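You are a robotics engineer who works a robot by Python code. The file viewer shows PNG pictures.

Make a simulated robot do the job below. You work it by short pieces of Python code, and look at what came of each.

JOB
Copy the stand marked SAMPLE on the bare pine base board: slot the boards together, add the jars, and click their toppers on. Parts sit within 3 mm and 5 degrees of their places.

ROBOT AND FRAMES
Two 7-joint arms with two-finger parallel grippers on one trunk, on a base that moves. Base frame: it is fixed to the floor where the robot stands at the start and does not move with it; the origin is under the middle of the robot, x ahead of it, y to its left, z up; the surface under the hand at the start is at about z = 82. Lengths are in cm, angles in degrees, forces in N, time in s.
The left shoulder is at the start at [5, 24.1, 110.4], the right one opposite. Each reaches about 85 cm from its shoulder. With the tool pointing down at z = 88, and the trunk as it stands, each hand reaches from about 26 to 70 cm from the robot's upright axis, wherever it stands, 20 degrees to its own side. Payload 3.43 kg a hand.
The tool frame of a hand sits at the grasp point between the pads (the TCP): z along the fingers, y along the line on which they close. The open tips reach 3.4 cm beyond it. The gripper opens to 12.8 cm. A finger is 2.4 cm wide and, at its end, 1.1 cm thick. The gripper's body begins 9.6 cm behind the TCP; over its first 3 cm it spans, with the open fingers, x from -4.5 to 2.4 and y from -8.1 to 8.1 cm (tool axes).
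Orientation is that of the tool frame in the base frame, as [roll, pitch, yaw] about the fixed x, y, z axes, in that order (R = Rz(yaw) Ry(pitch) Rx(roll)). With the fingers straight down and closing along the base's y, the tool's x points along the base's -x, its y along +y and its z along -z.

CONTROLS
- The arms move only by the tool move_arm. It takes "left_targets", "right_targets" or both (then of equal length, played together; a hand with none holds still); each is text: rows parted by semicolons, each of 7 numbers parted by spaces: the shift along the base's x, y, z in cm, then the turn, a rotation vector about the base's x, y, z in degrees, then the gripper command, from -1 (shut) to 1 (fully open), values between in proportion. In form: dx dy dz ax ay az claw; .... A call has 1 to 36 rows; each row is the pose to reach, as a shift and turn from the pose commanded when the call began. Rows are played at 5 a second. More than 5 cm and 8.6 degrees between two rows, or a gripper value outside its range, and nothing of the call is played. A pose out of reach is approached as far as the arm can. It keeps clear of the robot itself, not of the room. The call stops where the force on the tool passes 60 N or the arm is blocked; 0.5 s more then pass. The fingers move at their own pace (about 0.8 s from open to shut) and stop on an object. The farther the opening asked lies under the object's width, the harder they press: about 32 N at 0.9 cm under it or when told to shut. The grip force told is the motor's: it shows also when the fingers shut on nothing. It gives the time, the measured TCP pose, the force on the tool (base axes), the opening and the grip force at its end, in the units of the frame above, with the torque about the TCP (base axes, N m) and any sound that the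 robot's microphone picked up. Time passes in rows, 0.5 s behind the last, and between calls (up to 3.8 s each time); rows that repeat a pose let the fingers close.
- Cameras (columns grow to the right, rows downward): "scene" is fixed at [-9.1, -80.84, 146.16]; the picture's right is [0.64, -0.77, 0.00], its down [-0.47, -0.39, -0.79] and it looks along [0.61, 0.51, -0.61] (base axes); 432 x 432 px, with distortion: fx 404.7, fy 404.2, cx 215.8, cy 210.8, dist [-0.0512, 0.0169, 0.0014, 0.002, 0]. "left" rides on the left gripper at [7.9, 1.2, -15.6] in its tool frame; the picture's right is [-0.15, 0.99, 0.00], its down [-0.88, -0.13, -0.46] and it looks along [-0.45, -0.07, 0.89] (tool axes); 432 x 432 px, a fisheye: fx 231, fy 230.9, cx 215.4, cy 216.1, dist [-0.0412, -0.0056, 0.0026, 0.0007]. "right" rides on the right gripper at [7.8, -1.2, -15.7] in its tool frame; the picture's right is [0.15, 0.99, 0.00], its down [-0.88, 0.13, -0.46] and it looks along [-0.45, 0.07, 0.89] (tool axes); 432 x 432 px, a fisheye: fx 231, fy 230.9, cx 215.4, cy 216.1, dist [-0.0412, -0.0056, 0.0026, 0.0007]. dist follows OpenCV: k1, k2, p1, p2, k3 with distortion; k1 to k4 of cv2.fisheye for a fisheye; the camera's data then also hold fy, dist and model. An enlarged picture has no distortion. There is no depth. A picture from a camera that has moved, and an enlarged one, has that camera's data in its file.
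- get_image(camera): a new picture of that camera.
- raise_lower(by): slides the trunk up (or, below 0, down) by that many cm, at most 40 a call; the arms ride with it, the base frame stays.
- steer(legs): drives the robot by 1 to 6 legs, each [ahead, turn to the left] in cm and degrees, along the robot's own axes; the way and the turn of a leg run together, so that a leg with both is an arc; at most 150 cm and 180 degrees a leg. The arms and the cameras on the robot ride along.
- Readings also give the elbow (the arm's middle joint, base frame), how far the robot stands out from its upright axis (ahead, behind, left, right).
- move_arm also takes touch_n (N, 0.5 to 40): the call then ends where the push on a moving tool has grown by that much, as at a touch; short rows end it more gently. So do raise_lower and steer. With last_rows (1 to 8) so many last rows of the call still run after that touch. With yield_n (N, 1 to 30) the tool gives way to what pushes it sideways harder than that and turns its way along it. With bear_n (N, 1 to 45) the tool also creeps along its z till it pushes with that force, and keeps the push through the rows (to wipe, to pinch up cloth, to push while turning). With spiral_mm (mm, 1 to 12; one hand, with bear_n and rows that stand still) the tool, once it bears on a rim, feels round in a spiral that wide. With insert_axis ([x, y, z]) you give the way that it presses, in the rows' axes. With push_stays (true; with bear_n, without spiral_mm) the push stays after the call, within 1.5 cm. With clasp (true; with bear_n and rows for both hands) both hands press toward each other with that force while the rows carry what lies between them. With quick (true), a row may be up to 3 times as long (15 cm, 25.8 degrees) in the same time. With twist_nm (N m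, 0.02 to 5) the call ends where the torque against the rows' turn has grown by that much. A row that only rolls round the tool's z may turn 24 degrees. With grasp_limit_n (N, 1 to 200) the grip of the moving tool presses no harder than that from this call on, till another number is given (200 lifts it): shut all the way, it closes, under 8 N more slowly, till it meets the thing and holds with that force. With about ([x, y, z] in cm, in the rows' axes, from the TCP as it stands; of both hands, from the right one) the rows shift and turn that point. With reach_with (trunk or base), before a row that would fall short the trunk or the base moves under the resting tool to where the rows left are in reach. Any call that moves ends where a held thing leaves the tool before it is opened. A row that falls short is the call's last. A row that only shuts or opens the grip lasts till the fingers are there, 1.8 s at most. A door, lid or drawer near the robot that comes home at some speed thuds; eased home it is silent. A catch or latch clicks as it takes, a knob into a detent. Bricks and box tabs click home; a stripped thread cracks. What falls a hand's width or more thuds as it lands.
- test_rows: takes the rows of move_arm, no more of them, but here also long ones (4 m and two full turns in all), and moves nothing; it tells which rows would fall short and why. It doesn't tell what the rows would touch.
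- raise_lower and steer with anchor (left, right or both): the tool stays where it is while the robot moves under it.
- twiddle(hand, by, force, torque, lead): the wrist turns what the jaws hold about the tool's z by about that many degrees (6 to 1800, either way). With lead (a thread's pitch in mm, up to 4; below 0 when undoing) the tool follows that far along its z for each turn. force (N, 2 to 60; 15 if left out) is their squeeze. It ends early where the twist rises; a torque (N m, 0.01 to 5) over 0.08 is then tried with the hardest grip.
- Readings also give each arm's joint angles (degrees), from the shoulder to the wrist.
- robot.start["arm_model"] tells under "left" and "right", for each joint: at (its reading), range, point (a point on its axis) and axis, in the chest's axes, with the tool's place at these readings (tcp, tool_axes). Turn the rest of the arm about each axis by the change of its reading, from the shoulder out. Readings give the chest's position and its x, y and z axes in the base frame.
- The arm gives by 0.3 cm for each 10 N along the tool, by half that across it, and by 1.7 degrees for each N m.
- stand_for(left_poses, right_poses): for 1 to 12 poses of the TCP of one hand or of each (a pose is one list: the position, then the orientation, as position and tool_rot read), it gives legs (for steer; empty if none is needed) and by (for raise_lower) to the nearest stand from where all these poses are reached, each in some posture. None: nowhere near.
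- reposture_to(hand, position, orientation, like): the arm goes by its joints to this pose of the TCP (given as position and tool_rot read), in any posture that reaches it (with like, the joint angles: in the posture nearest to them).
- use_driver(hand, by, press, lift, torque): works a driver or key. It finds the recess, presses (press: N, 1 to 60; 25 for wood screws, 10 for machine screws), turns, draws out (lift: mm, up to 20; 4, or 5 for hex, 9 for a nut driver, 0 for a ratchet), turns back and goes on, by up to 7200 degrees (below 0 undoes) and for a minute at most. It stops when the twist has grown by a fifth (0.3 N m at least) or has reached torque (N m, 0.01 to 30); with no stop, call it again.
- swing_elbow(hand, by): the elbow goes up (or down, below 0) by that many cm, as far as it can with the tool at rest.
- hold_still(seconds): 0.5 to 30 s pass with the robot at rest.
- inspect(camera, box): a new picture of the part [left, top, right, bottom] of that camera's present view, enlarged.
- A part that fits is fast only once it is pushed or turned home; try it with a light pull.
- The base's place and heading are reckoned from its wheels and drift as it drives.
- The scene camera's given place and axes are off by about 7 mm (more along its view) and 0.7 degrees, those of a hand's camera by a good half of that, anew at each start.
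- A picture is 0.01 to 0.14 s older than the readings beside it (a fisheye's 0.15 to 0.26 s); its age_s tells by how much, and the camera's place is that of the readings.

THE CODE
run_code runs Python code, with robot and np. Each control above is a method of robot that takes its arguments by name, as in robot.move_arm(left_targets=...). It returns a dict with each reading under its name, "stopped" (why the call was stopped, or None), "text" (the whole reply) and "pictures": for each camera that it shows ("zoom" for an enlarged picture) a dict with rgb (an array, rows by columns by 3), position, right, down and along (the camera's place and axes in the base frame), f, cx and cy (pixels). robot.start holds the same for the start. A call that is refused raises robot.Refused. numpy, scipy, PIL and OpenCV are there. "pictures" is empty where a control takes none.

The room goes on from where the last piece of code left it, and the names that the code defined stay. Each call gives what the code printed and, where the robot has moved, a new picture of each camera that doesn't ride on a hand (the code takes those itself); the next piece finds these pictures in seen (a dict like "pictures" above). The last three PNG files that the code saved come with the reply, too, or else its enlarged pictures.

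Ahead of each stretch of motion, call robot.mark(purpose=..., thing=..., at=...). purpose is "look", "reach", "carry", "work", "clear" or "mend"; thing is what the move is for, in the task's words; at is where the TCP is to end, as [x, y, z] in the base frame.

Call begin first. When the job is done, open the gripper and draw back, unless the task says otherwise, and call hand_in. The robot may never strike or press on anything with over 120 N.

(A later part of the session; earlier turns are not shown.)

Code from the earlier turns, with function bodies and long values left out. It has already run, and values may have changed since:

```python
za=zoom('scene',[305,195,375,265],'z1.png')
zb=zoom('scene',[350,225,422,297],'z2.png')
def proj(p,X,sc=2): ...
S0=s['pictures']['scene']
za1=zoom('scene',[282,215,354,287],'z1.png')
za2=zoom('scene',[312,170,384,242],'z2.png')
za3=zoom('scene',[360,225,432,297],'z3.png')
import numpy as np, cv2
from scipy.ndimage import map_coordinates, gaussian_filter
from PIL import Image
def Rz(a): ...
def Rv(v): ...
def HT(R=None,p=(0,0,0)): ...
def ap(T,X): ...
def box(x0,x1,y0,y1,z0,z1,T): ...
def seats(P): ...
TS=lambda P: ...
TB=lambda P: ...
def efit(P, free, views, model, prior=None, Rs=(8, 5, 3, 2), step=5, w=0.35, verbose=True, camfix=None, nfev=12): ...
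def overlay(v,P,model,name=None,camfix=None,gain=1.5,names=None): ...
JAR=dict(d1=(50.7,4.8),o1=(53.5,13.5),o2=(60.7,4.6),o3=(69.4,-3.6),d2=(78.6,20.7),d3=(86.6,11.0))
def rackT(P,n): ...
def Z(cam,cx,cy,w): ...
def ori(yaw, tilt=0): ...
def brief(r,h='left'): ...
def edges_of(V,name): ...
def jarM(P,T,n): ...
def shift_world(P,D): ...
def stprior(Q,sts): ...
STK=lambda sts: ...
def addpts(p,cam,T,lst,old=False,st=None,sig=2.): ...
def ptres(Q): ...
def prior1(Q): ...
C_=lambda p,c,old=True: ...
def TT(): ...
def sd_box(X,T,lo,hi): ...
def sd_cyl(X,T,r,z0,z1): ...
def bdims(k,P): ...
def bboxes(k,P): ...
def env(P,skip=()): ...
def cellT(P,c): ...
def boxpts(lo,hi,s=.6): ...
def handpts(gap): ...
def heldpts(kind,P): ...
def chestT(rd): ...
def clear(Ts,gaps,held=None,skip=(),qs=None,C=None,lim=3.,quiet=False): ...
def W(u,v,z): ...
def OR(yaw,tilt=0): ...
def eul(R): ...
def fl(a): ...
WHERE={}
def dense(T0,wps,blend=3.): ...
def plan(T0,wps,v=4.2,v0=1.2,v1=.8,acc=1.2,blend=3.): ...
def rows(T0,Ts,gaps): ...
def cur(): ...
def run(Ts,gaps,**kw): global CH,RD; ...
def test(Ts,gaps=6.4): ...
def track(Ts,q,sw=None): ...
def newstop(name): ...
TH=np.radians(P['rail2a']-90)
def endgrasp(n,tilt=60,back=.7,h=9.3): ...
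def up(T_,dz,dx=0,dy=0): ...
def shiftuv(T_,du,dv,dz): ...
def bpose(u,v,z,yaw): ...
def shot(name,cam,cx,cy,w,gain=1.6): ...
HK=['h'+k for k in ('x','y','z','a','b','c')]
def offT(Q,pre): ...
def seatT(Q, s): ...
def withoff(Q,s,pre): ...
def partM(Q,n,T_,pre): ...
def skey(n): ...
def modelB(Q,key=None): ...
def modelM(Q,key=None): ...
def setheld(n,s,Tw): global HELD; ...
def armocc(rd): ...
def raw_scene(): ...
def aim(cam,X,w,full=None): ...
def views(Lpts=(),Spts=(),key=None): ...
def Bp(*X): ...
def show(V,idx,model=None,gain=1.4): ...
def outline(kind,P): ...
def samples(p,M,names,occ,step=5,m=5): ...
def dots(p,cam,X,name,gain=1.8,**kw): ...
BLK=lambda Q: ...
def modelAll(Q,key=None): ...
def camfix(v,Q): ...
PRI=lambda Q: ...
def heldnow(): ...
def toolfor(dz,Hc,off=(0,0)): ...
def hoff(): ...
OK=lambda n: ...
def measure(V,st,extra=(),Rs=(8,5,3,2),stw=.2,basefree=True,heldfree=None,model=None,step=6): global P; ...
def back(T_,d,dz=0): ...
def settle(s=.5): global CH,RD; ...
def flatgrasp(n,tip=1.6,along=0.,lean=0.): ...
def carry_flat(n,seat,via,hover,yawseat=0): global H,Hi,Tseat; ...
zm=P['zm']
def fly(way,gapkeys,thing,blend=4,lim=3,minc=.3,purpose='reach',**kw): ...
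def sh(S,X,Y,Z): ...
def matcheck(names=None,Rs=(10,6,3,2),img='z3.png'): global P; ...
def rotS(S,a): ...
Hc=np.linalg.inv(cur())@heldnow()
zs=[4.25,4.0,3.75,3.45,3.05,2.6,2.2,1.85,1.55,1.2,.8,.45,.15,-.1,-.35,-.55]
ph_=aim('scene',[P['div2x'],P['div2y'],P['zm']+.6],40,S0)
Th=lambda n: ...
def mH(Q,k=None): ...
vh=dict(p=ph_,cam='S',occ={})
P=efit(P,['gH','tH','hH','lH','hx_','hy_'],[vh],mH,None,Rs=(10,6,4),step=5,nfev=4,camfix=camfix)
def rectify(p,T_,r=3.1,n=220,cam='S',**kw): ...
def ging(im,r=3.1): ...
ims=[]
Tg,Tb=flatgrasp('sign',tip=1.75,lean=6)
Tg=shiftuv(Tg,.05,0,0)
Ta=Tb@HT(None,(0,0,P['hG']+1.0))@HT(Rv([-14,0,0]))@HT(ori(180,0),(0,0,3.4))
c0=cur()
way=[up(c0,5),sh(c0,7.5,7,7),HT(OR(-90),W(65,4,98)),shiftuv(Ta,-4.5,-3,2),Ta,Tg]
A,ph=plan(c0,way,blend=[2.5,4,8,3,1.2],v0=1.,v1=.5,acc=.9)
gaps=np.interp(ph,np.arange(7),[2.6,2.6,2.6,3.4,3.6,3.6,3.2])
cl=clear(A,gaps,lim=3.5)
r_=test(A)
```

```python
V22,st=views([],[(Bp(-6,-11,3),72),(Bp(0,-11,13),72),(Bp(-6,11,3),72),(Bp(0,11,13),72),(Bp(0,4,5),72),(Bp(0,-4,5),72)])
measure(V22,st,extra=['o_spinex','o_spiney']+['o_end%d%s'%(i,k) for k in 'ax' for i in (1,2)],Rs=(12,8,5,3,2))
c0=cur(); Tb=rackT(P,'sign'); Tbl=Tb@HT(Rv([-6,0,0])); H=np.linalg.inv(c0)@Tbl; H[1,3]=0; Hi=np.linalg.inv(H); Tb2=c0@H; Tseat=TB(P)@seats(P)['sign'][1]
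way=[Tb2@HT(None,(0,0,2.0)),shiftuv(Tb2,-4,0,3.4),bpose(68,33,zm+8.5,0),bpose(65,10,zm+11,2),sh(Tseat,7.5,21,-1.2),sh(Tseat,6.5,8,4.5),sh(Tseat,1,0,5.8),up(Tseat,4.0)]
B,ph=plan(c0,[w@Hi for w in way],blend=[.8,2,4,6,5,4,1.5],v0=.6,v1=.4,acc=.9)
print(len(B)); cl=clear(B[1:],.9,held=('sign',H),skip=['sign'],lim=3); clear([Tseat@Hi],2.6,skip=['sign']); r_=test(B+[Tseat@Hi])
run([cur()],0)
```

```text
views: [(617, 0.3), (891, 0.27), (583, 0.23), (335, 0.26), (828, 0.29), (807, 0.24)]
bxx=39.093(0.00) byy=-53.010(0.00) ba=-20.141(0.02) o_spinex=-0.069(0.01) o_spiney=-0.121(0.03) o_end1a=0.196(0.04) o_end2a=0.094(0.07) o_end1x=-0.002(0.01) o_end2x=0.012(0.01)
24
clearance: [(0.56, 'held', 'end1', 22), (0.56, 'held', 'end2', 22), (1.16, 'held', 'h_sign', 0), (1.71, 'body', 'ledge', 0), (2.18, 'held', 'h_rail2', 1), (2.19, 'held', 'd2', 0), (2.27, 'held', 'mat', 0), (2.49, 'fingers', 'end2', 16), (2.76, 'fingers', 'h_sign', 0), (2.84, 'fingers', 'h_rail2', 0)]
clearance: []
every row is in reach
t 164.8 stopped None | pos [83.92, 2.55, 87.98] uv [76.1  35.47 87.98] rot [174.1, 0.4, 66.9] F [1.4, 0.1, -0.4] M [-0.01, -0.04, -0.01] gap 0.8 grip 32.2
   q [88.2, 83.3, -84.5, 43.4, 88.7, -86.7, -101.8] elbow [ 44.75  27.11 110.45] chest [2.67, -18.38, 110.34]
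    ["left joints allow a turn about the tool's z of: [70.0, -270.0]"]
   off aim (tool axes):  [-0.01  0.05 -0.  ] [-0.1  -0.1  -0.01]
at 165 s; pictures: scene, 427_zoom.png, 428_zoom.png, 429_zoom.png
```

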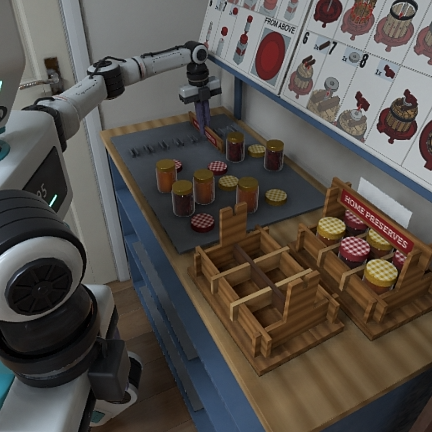

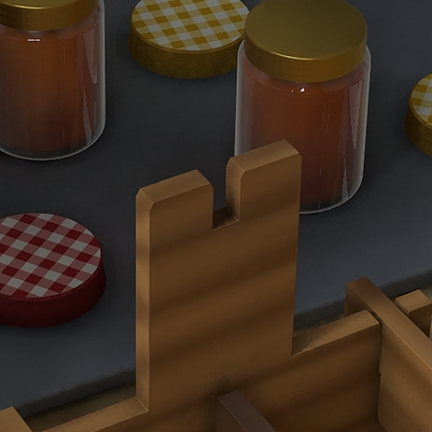

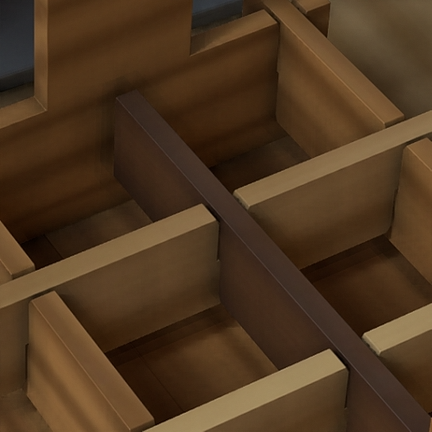

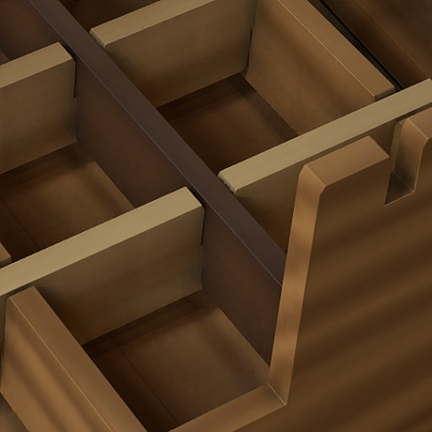

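```python
robot.mark(purpose='carry',thing='sign board',at=fl((Tseat@Hi)[:3,3]))
run(B,0); settle()
setheld('sign','sign',cur()@H)
V23,st=views([(Bp(0,11,17),110),(Bp(0,3,18),110),(Bp(7,6,6),100),(Bp(-7,6,6),100),(Bp(17,5,8),120)],[(Bp(0,11,17),72),(Bp(0,-11,17),72),(Bp(0,0,17),72),(Bp(-6,11,3),72),(Bp(-8,-13,0),72)])
for k in ('tx','ty','tz'): P[st+k]=P['st21'+k]
measure(V23,st,Rs=(16,10,5,3,2))
show(V23,[0,5,6])
```

```text
t 170.0 stopped None | pos [39.18, -52.87, 104.32] uv [ 56.87 -33.11 104.32] rot [-179.5, 0.1, 69.9] F [0.5, 0.5, -0.5] M [-0.04, 0.0, -0.01] gap 0.8 grip 32.7
   q [109.3, 16.8, -87.0, 74.1, 106.3, -102.9, 0.8] elbow [ 54.02  -4.09 120.67] chest [2.7, -18.45, 110.57]
    ["left joints allow a turn about the tool's z of: [170.0, -190.0]"]
   off aim (tool axes):  [ 0.05  0.02 -0.  ] [0.3  0.18 0.13]
settled by [0.   0.   0.02] [0.1 0.  0.1] F [0.1, -0.1, -0.2]
predicted held offset [-0.02  0.07  4.02  0.18  0.4  -0.24]
views: [(536, 0.35), (763, 0.33), (956, 0.3), (584, 0.35), (702, 0.31), (252, 0.32), (902, 0.26), (488, 0.24), (582, 0.24), (421, 0.36)]
Hx=0.032(0.01) Hy=-0.050(0.02) Hz=4.077(0.02) Ha=0.208(0.08) Hb=0.906(0.12) Hc=-0.028(0.06) st23tx=-0.068(0.03) st23ty=-0.151(0.02) st23tz=-0.075(0.01) st23rx=0.019(0.04) st23ry=-0.089(0.04) st23rz=-0.132(0.03) bxx=39.094(0.00) byy=-53.009(0.00) ba=-20.150(0.02)
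at 171 s; pictures: scene, z1.png, z2.png, z3.png
```

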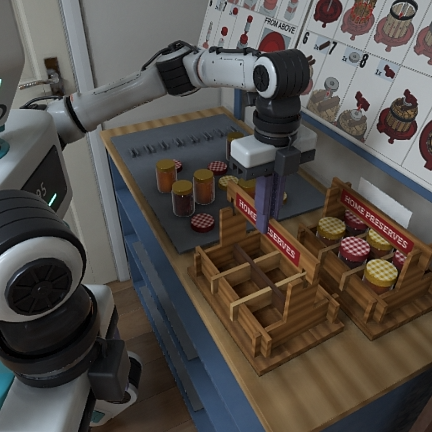

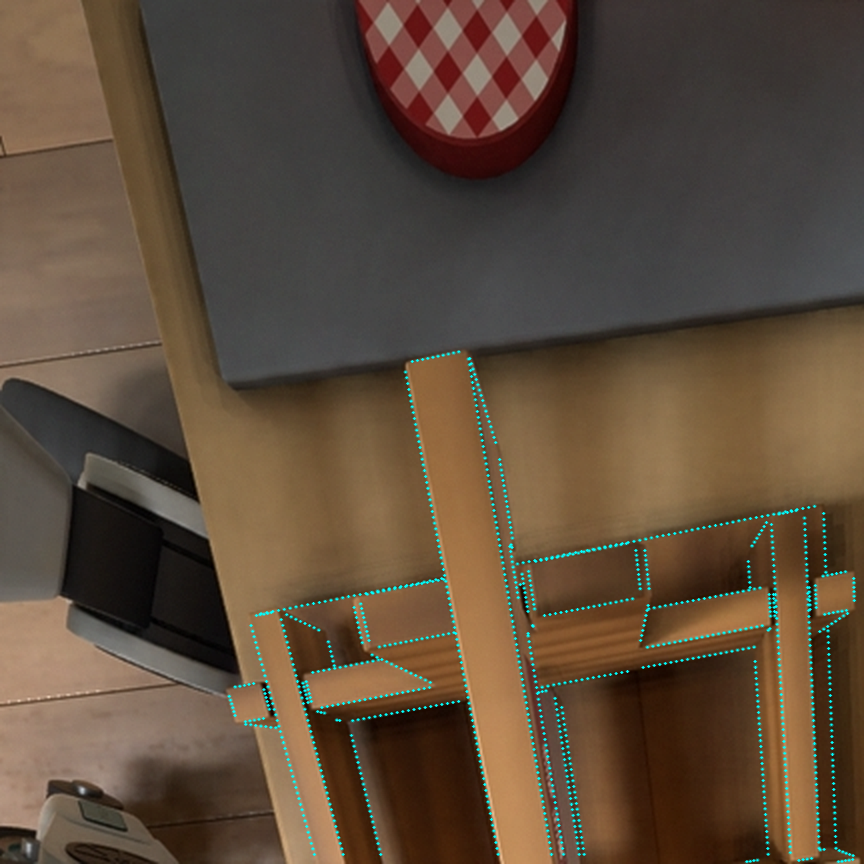

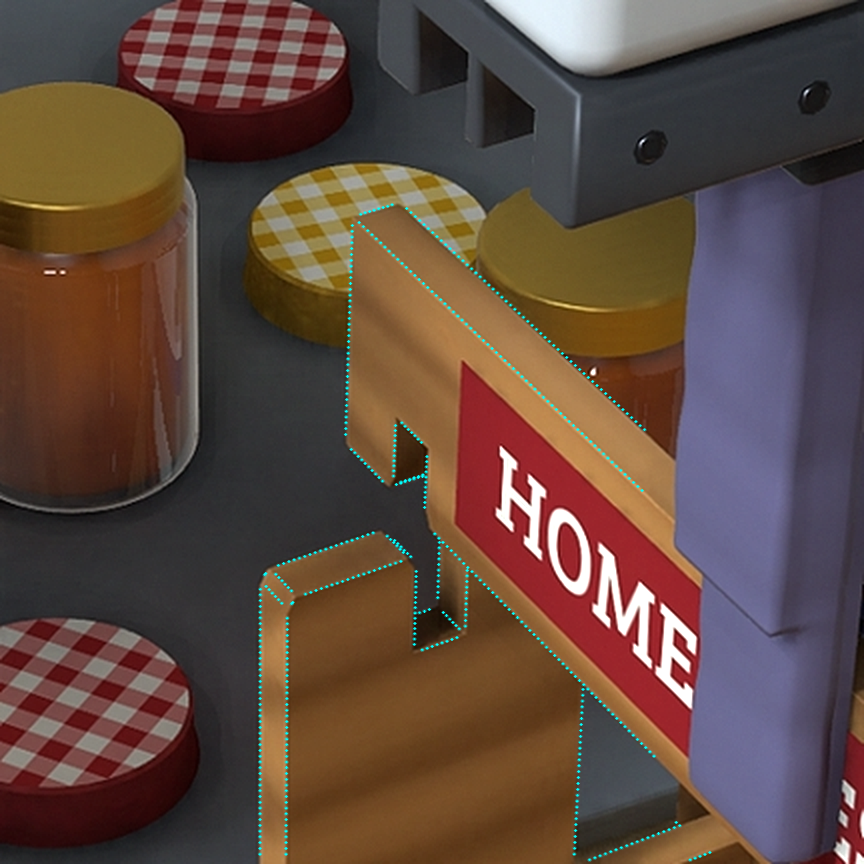

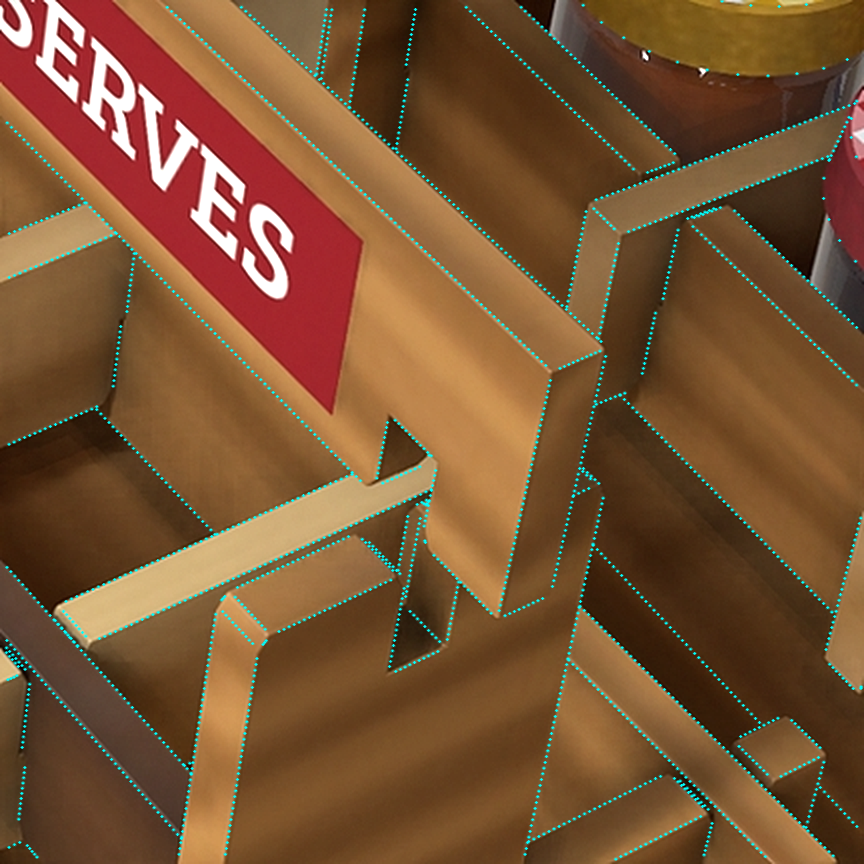

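```python
Hc=np.linalg.inv(cur())@heldnow()
zs=[3.92,3.7,3.45,3.15,2.75,2.3,1.9,1.6,1.3,.95,.55,.2,-.1,-.35,-.55]
run([toolfor(z,Hc,(0,-.03)) for z in zs],0,touch_n=9); hoff()
shot('z2.png','scene',270,255,130);
```

```text
t 174.3 stopped stopped in row 15 (left hand): the force on the tool changed by as much as was asked; the commanded pose now lies on the row's line, as far along as the tool got | pos [39.02, -52.82, 100.21] uv [ 56.7  -33.13 100.21] rot [179.4, 0.4, 69.8] F [0.1, 0.3, 0.4] M [0.07, -0.04, 0.03] gap 0.8 grip 31.7
   q [106.6, 18.6, -89.5, 79.6, 103.8, -98.1, 3.1] elbow [ 54.62  -3.26 118.83] chest [2.73, -18.42, 110.33]
    ["left joints allow a turn about the tool's z of: [170.0, -170.0]", "stopped in row 15 (left hand): the force on the tool changed by as much as was asked; the commanded pose now lies on the row's line, as far along as the tool got"]
   off aim (tool axes):  [-0.05 -0.05 -0.5 ] [-0.29 -0.09  0.02]
   held offset by arm [-0.03 -0.08 -0.05] [-0.09 -0.29 -0.02] F in stand axes [-0.01  0.32  0.4 ]
at 174 s; pictures: scene, z2.png
```

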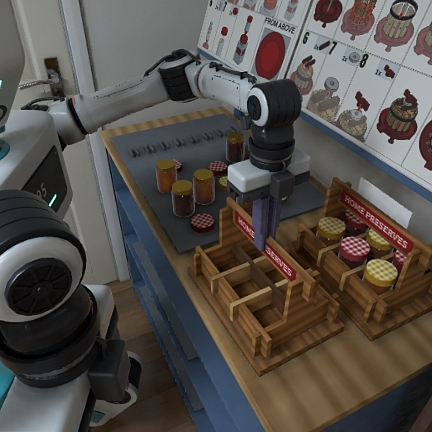

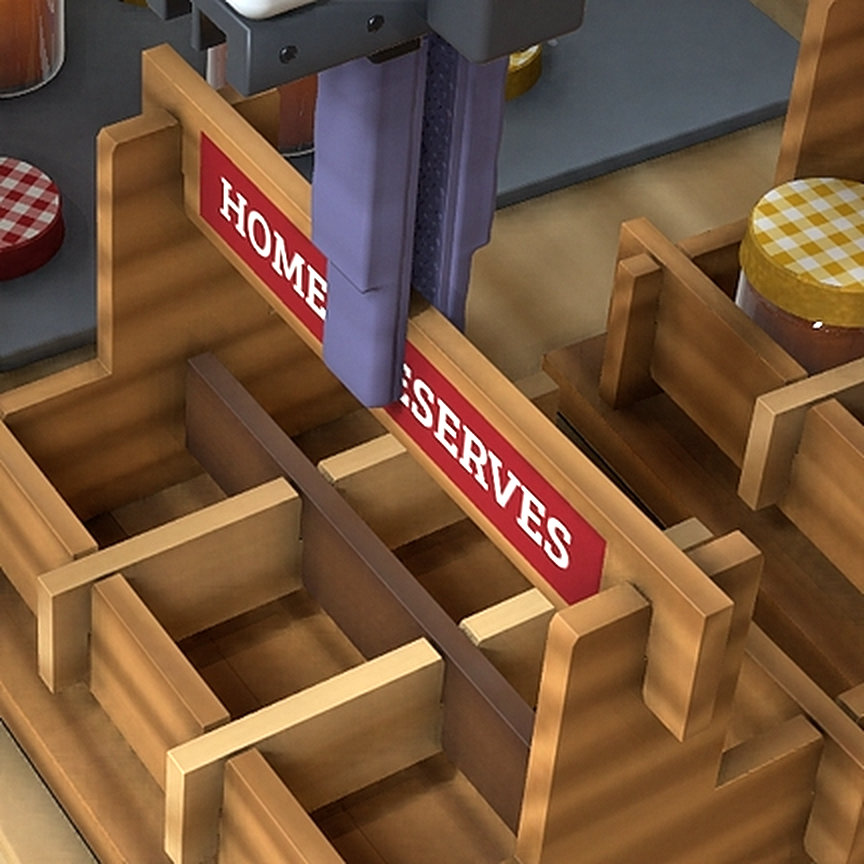

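```python
robot.mark(purpose='clear',thing='sign board',at=fl(up(cur(),8)[:3,3]))
run([cur()],2.8)
WHERE['sign']='sign'; HELD=None
RD=robot.raise_lower(by=8); CH=chestT(RD); brief(RD)
for k,d in zip(('tx','ty','tz'),(-.12,-.19,-.10)): print(k,np.mean([P['st%d'%i+k] for i in (7,8,11,13,15,17,19,21,23)]))
V24,st=views([],[(Bp(-6,-11,3),72),(Bp(0,-11,13),72),(Bp(-6,11,3),72),(Bp(0,11,13),72),(Bp(-4,0,5),72),(Bp(0,0,13),72)])
measure(V24,st,extra=['o_signx','o_signy','o_spinex'],Rs=(12,8,5,3,2))
matcheck(img='z2.png'); overlay(dict(p=Z('scene',268,280,160),cam='S',occ=armocc(RD)[1]),P,modelB,'z1.png',camfix);
```

```text
t 175.0 stopped None | pos [39.0, -52.76, 100.36] uv [ 56.66 -33.08 100.36] rot [179.3, 0.3, 69.8] F [0.3, 0.2, -0.4] M [-0.02, -0.01, 0.0] gap 2.79 grip 0.0
   q [106.6, 18.7, -89.5, 79.9, 103.9, -98.1, 3.3] elbow [ 54.47  -3.04 119.04] chest [2.72, -18.42, 110.33]
    ["left joints allow a turn about the tool's z of: [170.0, -170.0]"]
   off aim (tool axes):  [ 0.05 -0.04 -0.15] [-0.1  0.1  0. ]
t 176.6 stopped None | pos [39.13, -52.86, 108.27] uv [ 56.82 -33.12 108.27] rot [179.3, 0.3, 69.8] F [-0.7, 0.8, -0.1] M [0.03, 0.01, -0.01] gap 2.79 grip 0.3
   q [106.4, 18.7, -89.3, 79.7, 103.7, -98.2, 3.3] elbow [ 54.56  -3.24 126.61] chest [2.67, -18.37, 118.34]
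tx -0.1215313673313582
ty -0.18204251041646344
tz -0.07871528463472109
views: [(620, 0.31), (862, 0.29), (592, 0.27), (358, 0.21), (834, 0.27), (675, 0.24)]
bxx=39.088(0.00) byy=-53.006(0.00) ba=-20.140(0.02) o_signx=-0.042(0.01) o_signy=-0.053(0.02) o_spinex=-0.075(0.01)
{'d1': ([54.05, 0.12], 0.0), 'o1': ([53.97, 11.89], 0.0), 'o2': ([60.92, 2.68], 0.0), 'o3': ([69.27, -5.75], 0.01), 'd2': ([78.59, 18.14], 0.01), 'd3': ([86.37, 8.51], 0.0), 'r1': ([56.01, -7.13], 0.0), 'r2': ([70.64, 14.35], 0.0), 'r3': ([58.98, 21.22], 0.0), 'y1': ([69.97, 5.71], 0.0), 'y2': ([78.07, -5.93], 0.0), 'y3': ([86.49, 18.31], 0.0)}
at 177 s; pictures: scene, z2.png, z1.png
```

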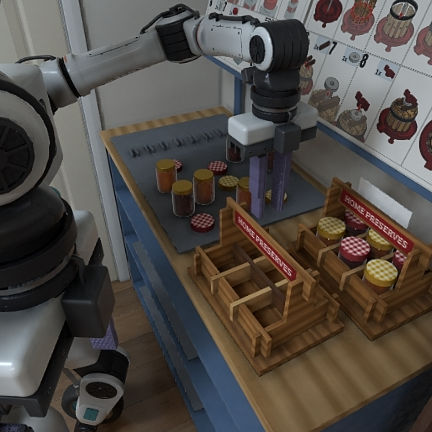

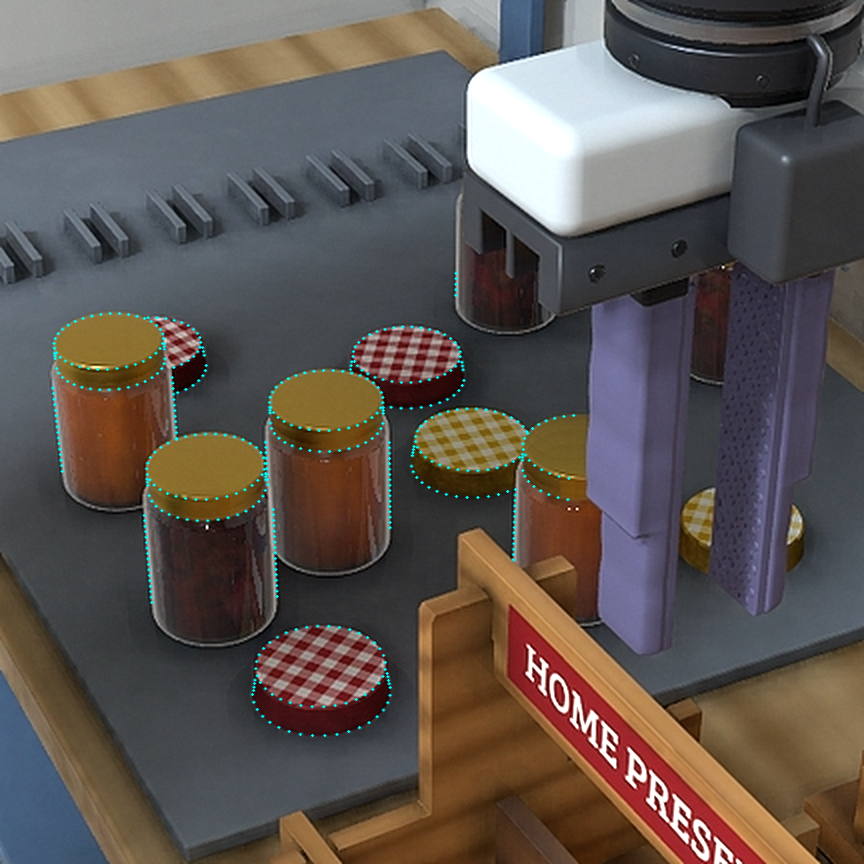

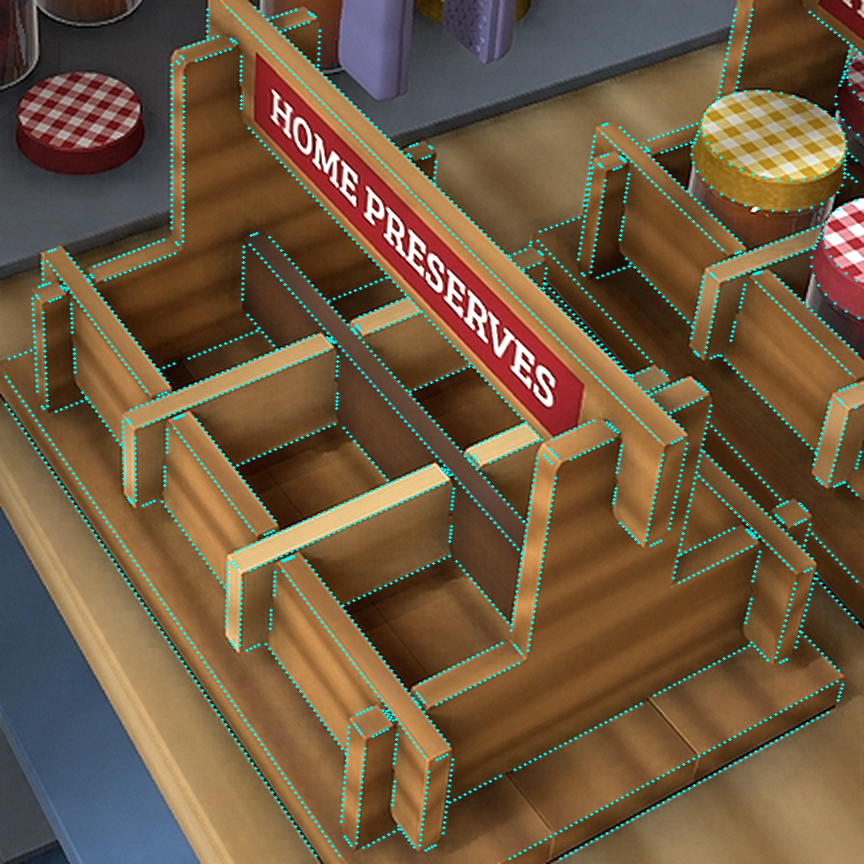

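```python
for k,d in zip(('tx','ty','tz'),(-.12,-.18,-.08)): P['L'+k]+=d
def matT(n): return HT(None,(P[n+'x'],P[n+'y'],P['zm']))
def tipgrasp(c,yaw,tilt,zt,s):
    R=OR(yaw,tilt); hd=Rz(yaw+np.degrees(TH))@[1,0,0]; tip=np.array(c)+hd*s+[0,0,zt]
    return HT(R,tip-R[:,2]*3.4)
BYAW=lambda:P['ba']-np.degrees(TH)
def objpose(p,yaw): return HT(Rz(yaw+np.degrees(TH)),p)     # round part's frame, turned with the hand's heading
Tg=tipgrasp(matT('o3')[:3,3],-115,0,6.75,0); YAW=-115
fly([HT(OR(-100),W(65,-14,103)),up(Tg,4.5),Tg],[2.8,6,7,7],'orange jar',blend=[5,2])
shot('z1.png','left',215,190,200,1.4); shot('z2.png','scene',248,180,80);
```

```text
12 rows
clearance: [(0.77, 'fingers', 'o3', 11), (2.52, 'fingers', 'sign', 3), (2.71, 'fingers', 'end2', 4)]
every row is in reach
t 179.5 stopped None | pos [61.23, -32.49, 93.08] uv [69.08 -5.68 93.08] rot [-179.7, 0.2, 41.8] F [0.2, 0.1, 0.6] M [0.04, 0.01, 0.01] gap 7.01 grip 0.0
   q [91.8, 62.4, -95.2, 93.4, 91.0, -86.5, -56.0] elbow [ 51.92  18.83 118.34] chest [2.5, -18.46, 118.31]
    ["left joints allow a turn about the tool's z of: [110.0, -220.0]"]
   off aim (tool axes):  [-0.02 -0.2   0.02] [ 0.3  -0.2  -0.05]
at 180 s; pictures: scene, z1.png, z2.png
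```

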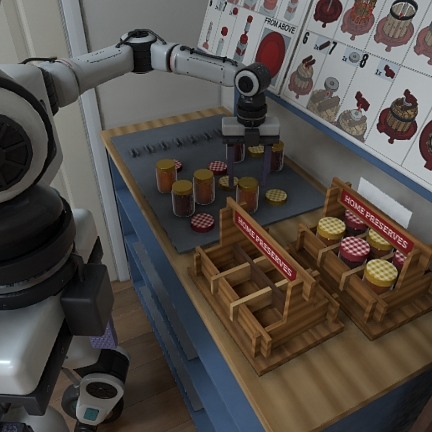

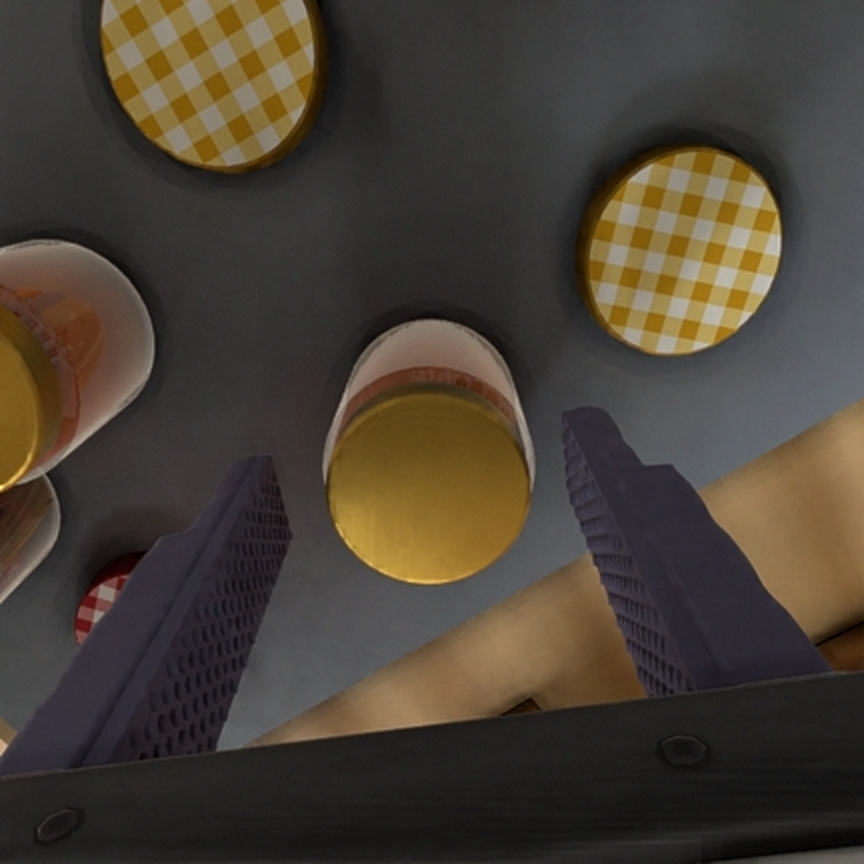

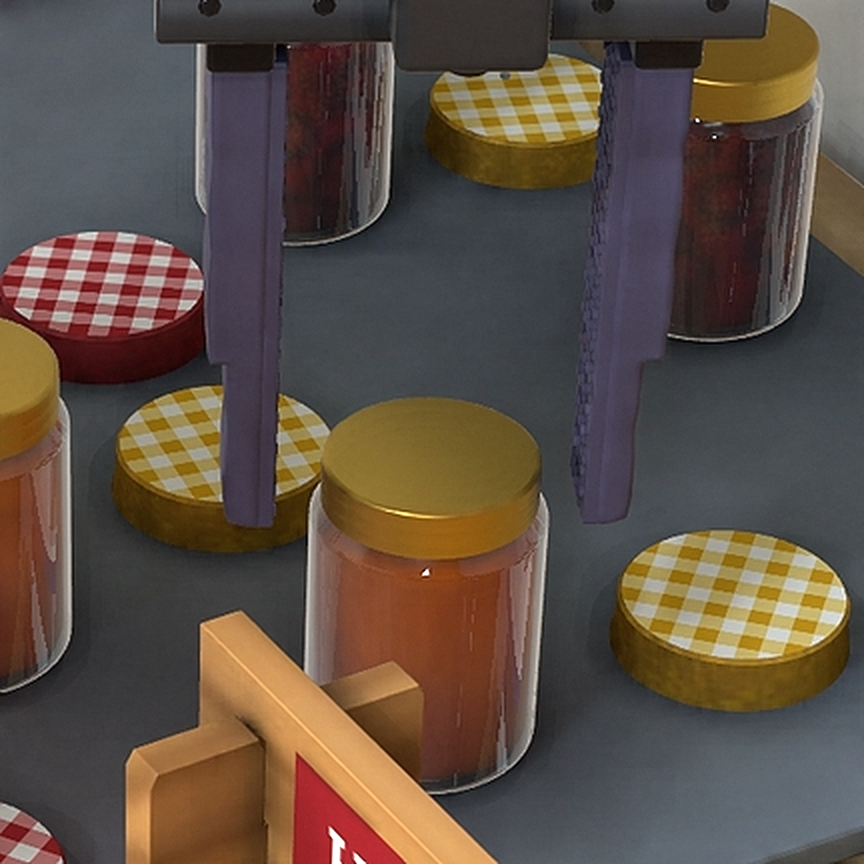

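```python
def cellpose(c,X,Y,z,yaw): return objpose(Bp(X,Y,z),yaw)
def grab(n,yaw,lo,hi,**kw):
    global H,Hi
    run([cur()],0,**kw); assert lo<RD['left_finger_gap']<hi
    c0=cur(); O_=objpose(matT(n)[:3,3],yaw); H=np.linalg.inv(c0)@O_
    ax=np.linalg.inv(c0)@O_@[0,0,P['hJ']-.5 if n in JAR else .7,1]; H[1,3]-=ax[1]; Hi=np.linalg.inv(H); print('part in hand',H[:3,3]); return c0@H
def carry(n,kind,way,blend,thing,final,minc=.25,gap=5.1,go=True,**kw):
    B,ph=plan(cur(),[w@Hi for w in way],blend=blend,v0=.7,v1=.4,acc=.9,**kw)
    print(len(B),'rows'); cl=clear(B[1:],gap,held=(kind,H),skip=[n],lim=2.5); print('at the seat',end=' '); clear([final@Hi],gap+.7,skip=[n],lim=1.5); r_=test(B[:35]+[final@Hi])
    ok='every row' in r_['text'] and cl[0][0]>minc and len(B)<=36
    if not go: return ok
    assert ok
    robot.mark(purpose='carry',thing=thing,at=fl((final@Hi)[:3,3])); run(B,0); settle()
def jarviews(c,z,extraS=()):
    X,Y=c[0]*P['jX'],c[1]*P['jY']
    return views([(Bp(X,Y,z+7.5),110),(Bp(X*1.8,Y,5),130),(Bp(X*1.8,Y+8,5),120),(Bp(X*1.8,Y-8,5),120)]+([(Bp(14,Y,3),130)] if c[0]>0 else []),[(Bp(X,Y,z+6),72),(Bp(X,Y,z+1),72),(Bp(-6,11,3),72),(Bp(-8,-13,0),72)]+list(extraS))
O0=grab('o3',YAW,4.7,5.3)
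cell=(1,0); yp=BYAW()-180
way=[up(O0,3),up(O0,9),cellpose(cell,9.5,14,8.7,(YAW+yp)/2-10),cellpose(cell,8.5,2,8,yp),cellpose(cell,4.2,0,6.8,yp)]
final=cellpose(cell,P['jX'],0,0,yp)
carry('o3','jar',way,[1,4,5,2.5],'orange jar',final)
setheld('o3',cell,cur()@H)
V,st=jarviews(cell,6.8)
measure(V,st,Rs=(16,10,5,3,2),heldfree=HK[:5])
show(V,[0,1,5])
```

```text
t 180.5 stopped None | pos [61.24, -32.52, 93.1] uv [69.1  -5.71 93.1 ] rot [-179.5, 0.3, 41.8] F [1.0, -0.5, -0.1] M [0.04, 0.04, 0.02] gap 5.02 grip 32.4
   q [91.8, 62.3, -95.2, 93.2, 91.1, -86.6, -56.0] elbow [ 52.38  19.   118.39] chest [2.5, -18.46, 118.31]
    ["left joints allow a turn about the tool's z of: [110.0, -220.0]"]
   off aim (tool axes):  [-0.01  0.03 -0.02] [ 0.2 -0.1  0. ]
part in hand [ 0.08  0.06 10.15]
16 rows
clearance: [(0.78, 'held', 'rail2', 14), (0.85, 'held', 'div1', 14), (0.85, 'held', 'div2', 14), (0.94, 'held', 'sign', 14), (1.21, 'held', 'spine', 14), (2.04, 'held', 'sample', 9), (2.41, 'held', 'end2', 9), (2.49, 'fingers', 'sign', 14)]
at the seat clearance: [(0.64, 'fingers', 'div2', 0), (0.7, 'fingers', 'div1', 0)]
every row is in reach
t 184.1 stopped None | pos [42.94, -54.55, 100.61] uv [ 60.98 -33.17 100.61] rot [-179.8, 0.0, -19.9] F [0.3, 0.4, -2.0] M [0.0, -0.02, -0.01] gap 5.02 grip 32.4
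   q [97.0, 18.8, -90.0, 73.9, 95.6, -94.2, -93.4] elbow [ 55.85  -3.98 121.76] chest [2.51, -18.47, 118.31]
    ["left joints allow a turn about the tool's z of: [70.0, -270.0]"]
   off aim (tool axes):  [-0.02  0.1   0.02] [-0.3   0.3  -0.19]
settled by [0.02 0.01 0.  ] [ 0. -0.  0.] F [0.0, 0.0, -2.8]
predicted held offset [   0.59   -0.14    6.78    0.47   -0.47 -179.81]
views: [(255, 0.35), (841, 0.33), (606, 0.29), (880, 0.38), (1190, 0.31), (509, 0.29), (734, 0.31), (593, 0.31), (423, 0.25)]
Hx=0.578(0.03) Hy=-0.147(0.03) Hz=6.763(0.04) Ha=1.631(0.42) Hb=-1.296(0.46) st25tx=-0.125(0.04) st25ty=0.062(0.03) st25tz=0.134(0.02) st25rx=-0.122(0.05) st25ry=-0.069(0.06) st25rz=-0.147(0.04) bxx=39.089(0.00) byy=-53.002(0.00) ba=-20.128(0.02)
at 185 s; pictures: scene, z1.png, z2.png, z3.png
```

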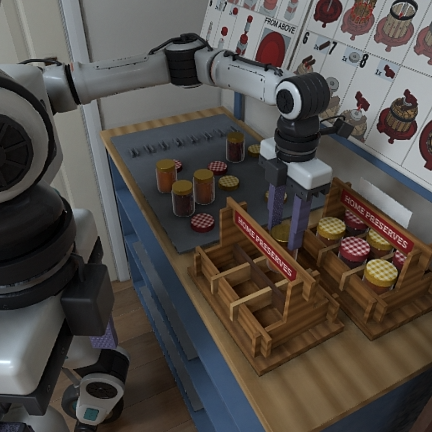

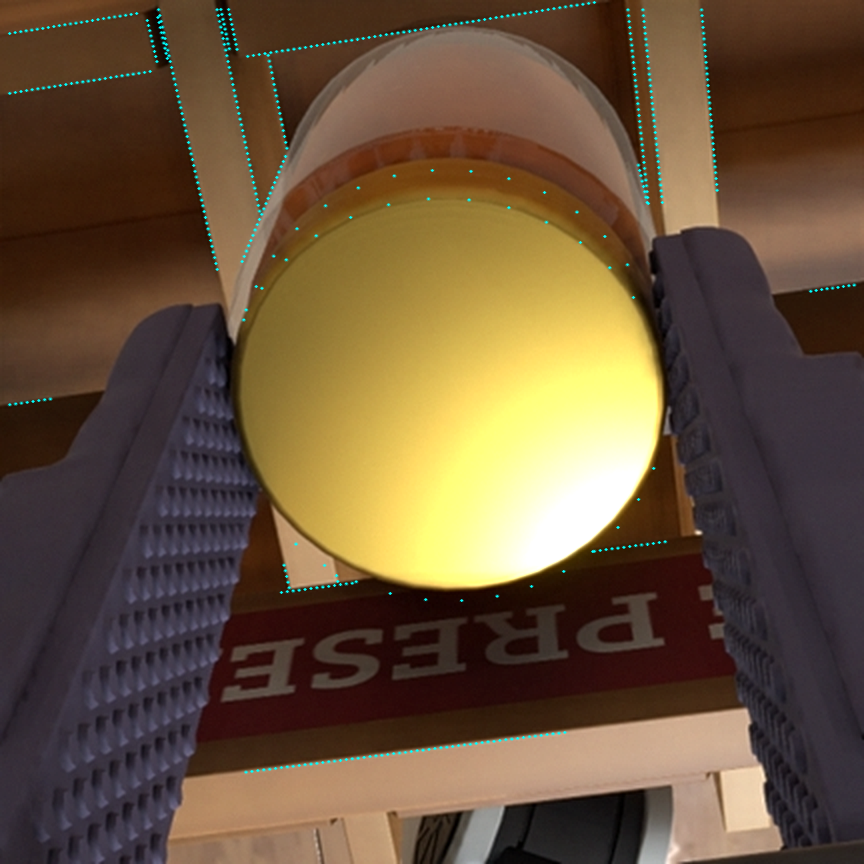

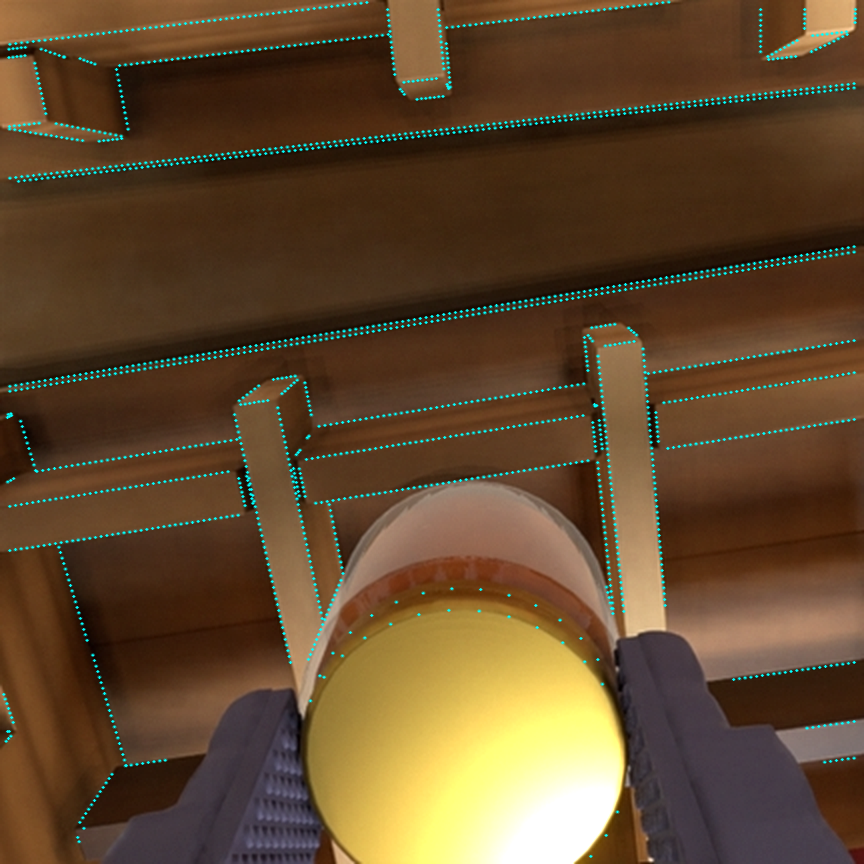

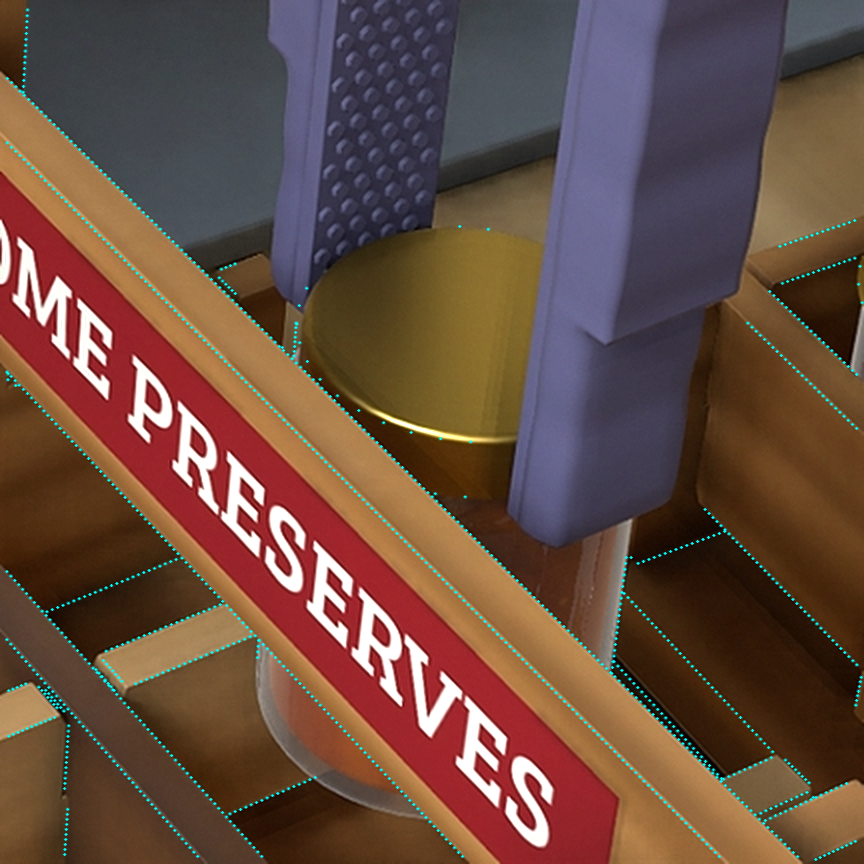

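```python
import inspect as _i
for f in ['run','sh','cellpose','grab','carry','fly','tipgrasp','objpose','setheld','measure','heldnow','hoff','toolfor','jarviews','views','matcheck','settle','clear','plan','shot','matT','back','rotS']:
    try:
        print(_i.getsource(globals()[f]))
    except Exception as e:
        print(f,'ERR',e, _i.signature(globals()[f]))
```

```text
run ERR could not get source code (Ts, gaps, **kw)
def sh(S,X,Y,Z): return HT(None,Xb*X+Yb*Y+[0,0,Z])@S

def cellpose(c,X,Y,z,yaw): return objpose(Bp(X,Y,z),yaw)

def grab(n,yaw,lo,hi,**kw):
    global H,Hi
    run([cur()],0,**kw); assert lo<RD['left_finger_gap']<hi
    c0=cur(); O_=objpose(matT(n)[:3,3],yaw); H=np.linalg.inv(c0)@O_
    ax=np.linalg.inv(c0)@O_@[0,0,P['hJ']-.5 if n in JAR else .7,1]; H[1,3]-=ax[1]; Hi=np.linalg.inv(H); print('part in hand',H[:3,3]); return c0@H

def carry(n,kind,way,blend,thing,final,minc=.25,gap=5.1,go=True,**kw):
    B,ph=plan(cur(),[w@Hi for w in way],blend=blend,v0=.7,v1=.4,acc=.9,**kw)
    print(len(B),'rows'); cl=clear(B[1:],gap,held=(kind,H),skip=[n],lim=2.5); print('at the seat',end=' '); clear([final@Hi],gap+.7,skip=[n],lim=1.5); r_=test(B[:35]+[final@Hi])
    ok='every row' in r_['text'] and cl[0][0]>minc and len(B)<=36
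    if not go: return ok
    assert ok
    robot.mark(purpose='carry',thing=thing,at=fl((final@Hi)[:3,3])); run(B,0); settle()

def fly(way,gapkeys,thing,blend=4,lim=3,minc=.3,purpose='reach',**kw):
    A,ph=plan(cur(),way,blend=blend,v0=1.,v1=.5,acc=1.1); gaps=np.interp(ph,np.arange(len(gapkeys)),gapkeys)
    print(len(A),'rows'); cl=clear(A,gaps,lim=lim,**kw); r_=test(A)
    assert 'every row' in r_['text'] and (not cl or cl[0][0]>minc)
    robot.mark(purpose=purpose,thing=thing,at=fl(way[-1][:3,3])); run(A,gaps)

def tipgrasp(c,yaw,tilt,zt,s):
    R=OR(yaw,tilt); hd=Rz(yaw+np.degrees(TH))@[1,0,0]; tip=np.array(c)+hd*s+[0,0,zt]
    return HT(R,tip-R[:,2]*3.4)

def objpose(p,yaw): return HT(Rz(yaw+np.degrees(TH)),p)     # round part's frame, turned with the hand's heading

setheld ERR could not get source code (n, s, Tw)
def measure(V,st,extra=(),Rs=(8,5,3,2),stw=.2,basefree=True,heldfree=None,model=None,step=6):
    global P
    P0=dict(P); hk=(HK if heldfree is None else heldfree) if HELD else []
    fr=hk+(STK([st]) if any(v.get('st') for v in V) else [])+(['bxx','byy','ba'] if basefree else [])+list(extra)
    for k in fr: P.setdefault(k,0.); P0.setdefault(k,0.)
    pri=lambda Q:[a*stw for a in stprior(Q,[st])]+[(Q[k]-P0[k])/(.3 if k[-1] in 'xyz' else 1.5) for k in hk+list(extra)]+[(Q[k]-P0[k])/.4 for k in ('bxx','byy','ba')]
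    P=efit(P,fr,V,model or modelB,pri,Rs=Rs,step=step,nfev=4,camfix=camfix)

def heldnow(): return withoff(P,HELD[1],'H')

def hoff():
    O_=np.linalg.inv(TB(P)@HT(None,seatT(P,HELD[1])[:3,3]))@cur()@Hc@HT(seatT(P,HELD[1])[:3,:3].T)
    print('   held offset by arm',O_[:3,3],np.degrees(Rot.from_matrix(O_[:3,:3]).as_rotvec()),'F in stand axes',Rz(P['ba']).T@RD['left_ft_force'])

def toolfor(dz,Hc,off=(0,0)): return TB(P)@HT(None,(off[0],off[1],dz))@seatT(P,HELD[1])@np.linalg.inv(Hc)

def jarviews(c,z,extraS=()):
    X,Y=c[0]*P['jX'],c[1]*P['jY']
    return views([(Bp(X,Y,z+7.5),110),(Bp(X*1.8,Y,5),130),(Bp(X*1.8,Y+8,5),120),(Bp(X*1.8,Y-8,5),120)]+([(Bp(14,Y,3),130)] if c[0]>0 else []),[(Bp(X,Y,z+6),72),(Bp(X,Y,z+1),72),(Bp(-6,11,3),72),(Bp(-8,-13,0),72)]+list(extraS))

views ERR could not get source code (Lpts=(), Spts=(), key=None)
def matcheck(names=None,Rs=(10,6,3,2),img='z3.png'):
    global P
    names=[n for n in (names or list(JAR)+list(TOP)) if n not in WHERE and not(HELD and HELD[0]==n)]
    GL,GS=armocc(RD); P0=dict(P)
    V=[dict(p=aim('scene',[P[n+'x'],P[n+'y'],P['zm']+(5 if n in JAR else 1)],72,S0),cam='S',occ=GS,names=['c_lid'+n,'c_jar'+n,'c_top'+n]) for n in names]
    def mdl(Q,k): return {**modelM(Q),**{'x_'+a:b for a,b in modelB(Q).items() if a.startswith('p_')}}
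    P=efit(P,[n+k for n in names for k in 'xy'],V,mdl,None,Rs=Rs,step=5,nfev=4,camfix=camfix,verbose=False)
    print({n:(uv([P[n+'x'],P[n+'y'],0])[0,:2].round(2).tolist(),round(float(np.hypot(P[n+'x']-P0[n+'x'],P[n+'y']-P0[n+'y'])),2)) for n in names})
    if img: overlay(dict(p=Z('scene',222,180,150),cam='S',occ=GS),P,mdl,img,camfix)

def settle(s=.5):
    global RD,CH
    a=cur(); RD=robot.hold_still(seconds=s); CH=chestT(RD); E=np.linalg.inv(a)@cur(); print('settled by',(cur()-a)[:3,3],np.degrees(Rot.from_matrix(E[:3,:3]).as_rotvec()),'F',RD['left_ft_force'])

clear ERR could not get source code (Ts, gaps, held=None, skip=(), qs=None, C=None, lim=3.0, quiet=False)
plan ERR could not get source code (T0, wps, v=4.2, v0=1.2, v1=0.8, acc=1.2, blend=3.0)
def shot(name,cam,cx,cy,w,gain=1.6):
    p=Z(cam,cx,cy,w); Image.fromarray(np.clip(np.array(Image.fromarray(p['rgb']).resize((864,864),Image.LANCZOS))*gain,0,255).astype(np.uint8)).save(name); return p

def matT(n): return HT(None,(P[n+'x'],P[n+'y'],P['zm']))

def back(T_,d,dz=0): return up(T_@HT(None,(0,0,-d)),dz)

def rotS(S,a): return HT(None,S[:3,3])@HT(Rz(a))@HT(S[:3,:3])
at 185 s; pictures: none, as the robot has not moved
```

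```python
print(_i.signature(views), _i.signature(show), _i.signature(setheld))
print({k:round(P[k],3) for k in P if k in('jX','jY','hJ','Hx','Hy','Hz','Ha','Hb','Hc','bxx','byy','ba')})
print([k for k in P][:200])
print(HELD, WHERE)
Hc_=H.copy()
O_=np.linalg.inv(TB(P))@cur()@H
print(O_[:3,3], O_[:3,2])
V=jarviews((1,0),6.8)
for k in ['Ha','Hb','Hc']: P[k]=0.
measure(V,'h',heldfree=['Hx','Hy','Hz']) if False else None
print([ (v.get('cam'),v.get('st')) for v in V])
```

```text
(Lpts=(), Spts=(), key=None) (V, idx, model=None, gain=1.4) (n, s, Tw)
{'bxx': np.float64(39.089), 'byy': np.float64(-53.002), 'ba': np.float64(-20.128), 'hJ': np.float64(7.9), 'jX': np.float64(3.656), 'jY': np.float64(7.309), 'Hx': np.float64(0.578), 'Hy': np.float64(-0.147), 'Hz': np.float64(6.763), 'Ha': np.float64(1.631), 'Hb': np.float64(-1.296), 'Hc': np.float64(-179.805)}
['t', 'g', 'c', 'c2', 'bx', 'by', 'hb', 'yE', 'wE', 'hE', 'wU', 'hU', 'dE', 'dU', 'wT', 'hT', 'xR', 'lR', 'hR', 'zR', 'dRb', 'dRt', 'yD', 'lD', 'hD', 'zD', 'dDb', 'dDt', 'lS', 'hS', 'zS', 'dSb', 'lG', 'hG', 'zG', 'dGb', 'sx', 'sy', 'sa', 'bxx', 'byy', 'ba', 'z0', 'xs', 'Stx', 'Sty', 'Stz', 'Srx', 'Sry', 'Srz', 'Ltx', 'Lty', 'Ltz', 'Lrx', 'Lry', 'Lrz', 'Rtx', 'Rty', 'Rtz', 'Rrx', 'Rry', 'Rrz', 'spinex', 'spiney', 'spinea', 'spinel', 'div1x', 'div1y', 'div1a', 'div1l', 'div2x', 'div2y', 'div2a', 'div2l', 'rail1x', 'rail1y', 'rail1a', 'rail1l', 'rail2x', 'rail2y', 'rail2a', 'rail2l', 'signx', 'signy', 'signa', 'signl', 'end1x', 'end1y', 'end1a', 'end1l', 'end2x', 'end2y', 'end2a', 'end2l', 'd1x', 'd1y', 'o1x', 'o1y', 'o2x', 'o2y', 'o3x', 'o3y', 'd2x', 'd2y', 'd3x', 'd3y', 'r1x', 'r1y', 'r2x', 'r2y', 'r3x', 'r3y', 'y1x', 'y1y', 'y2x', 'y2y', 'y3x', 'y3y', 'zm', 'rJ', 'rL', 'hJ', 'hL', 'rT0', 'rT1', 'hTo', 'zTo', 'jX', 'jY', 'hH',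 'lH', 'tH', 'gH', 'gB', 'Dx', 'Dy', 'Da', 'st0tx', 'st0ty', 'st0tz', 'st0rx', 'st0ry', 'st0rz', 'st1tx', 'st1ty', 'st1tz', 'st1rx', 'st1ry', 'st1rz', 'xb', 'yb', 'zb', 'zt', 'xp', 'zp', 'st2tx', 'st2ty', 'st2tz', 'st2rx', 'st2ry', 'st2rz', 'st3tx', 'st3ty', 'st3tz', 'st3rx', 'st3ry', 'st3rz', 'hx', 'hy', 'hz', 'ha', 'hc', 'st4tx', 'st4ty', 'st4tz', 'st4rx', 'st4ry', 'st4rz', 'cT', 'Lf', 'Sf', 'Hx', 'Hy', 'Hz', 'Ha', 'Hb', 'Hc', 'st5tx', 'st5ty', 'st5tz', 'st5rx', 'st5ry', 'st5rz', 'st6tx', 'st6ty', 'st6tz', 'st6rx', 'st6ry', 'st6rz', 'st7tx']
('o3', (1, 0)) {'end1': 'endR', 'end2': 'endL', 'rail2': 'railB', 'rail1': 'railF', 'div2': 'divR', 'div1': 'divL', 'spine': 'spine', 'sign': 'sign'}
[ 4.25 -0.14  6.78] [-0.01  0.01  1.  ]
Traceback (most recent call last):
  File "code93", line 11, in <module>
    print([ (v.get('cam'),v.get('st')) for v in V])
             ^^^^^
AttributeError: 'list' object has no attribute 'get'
at 185 s; pictures: 500_zoom.png, 501_zoom.png, 502_zoom.png
```

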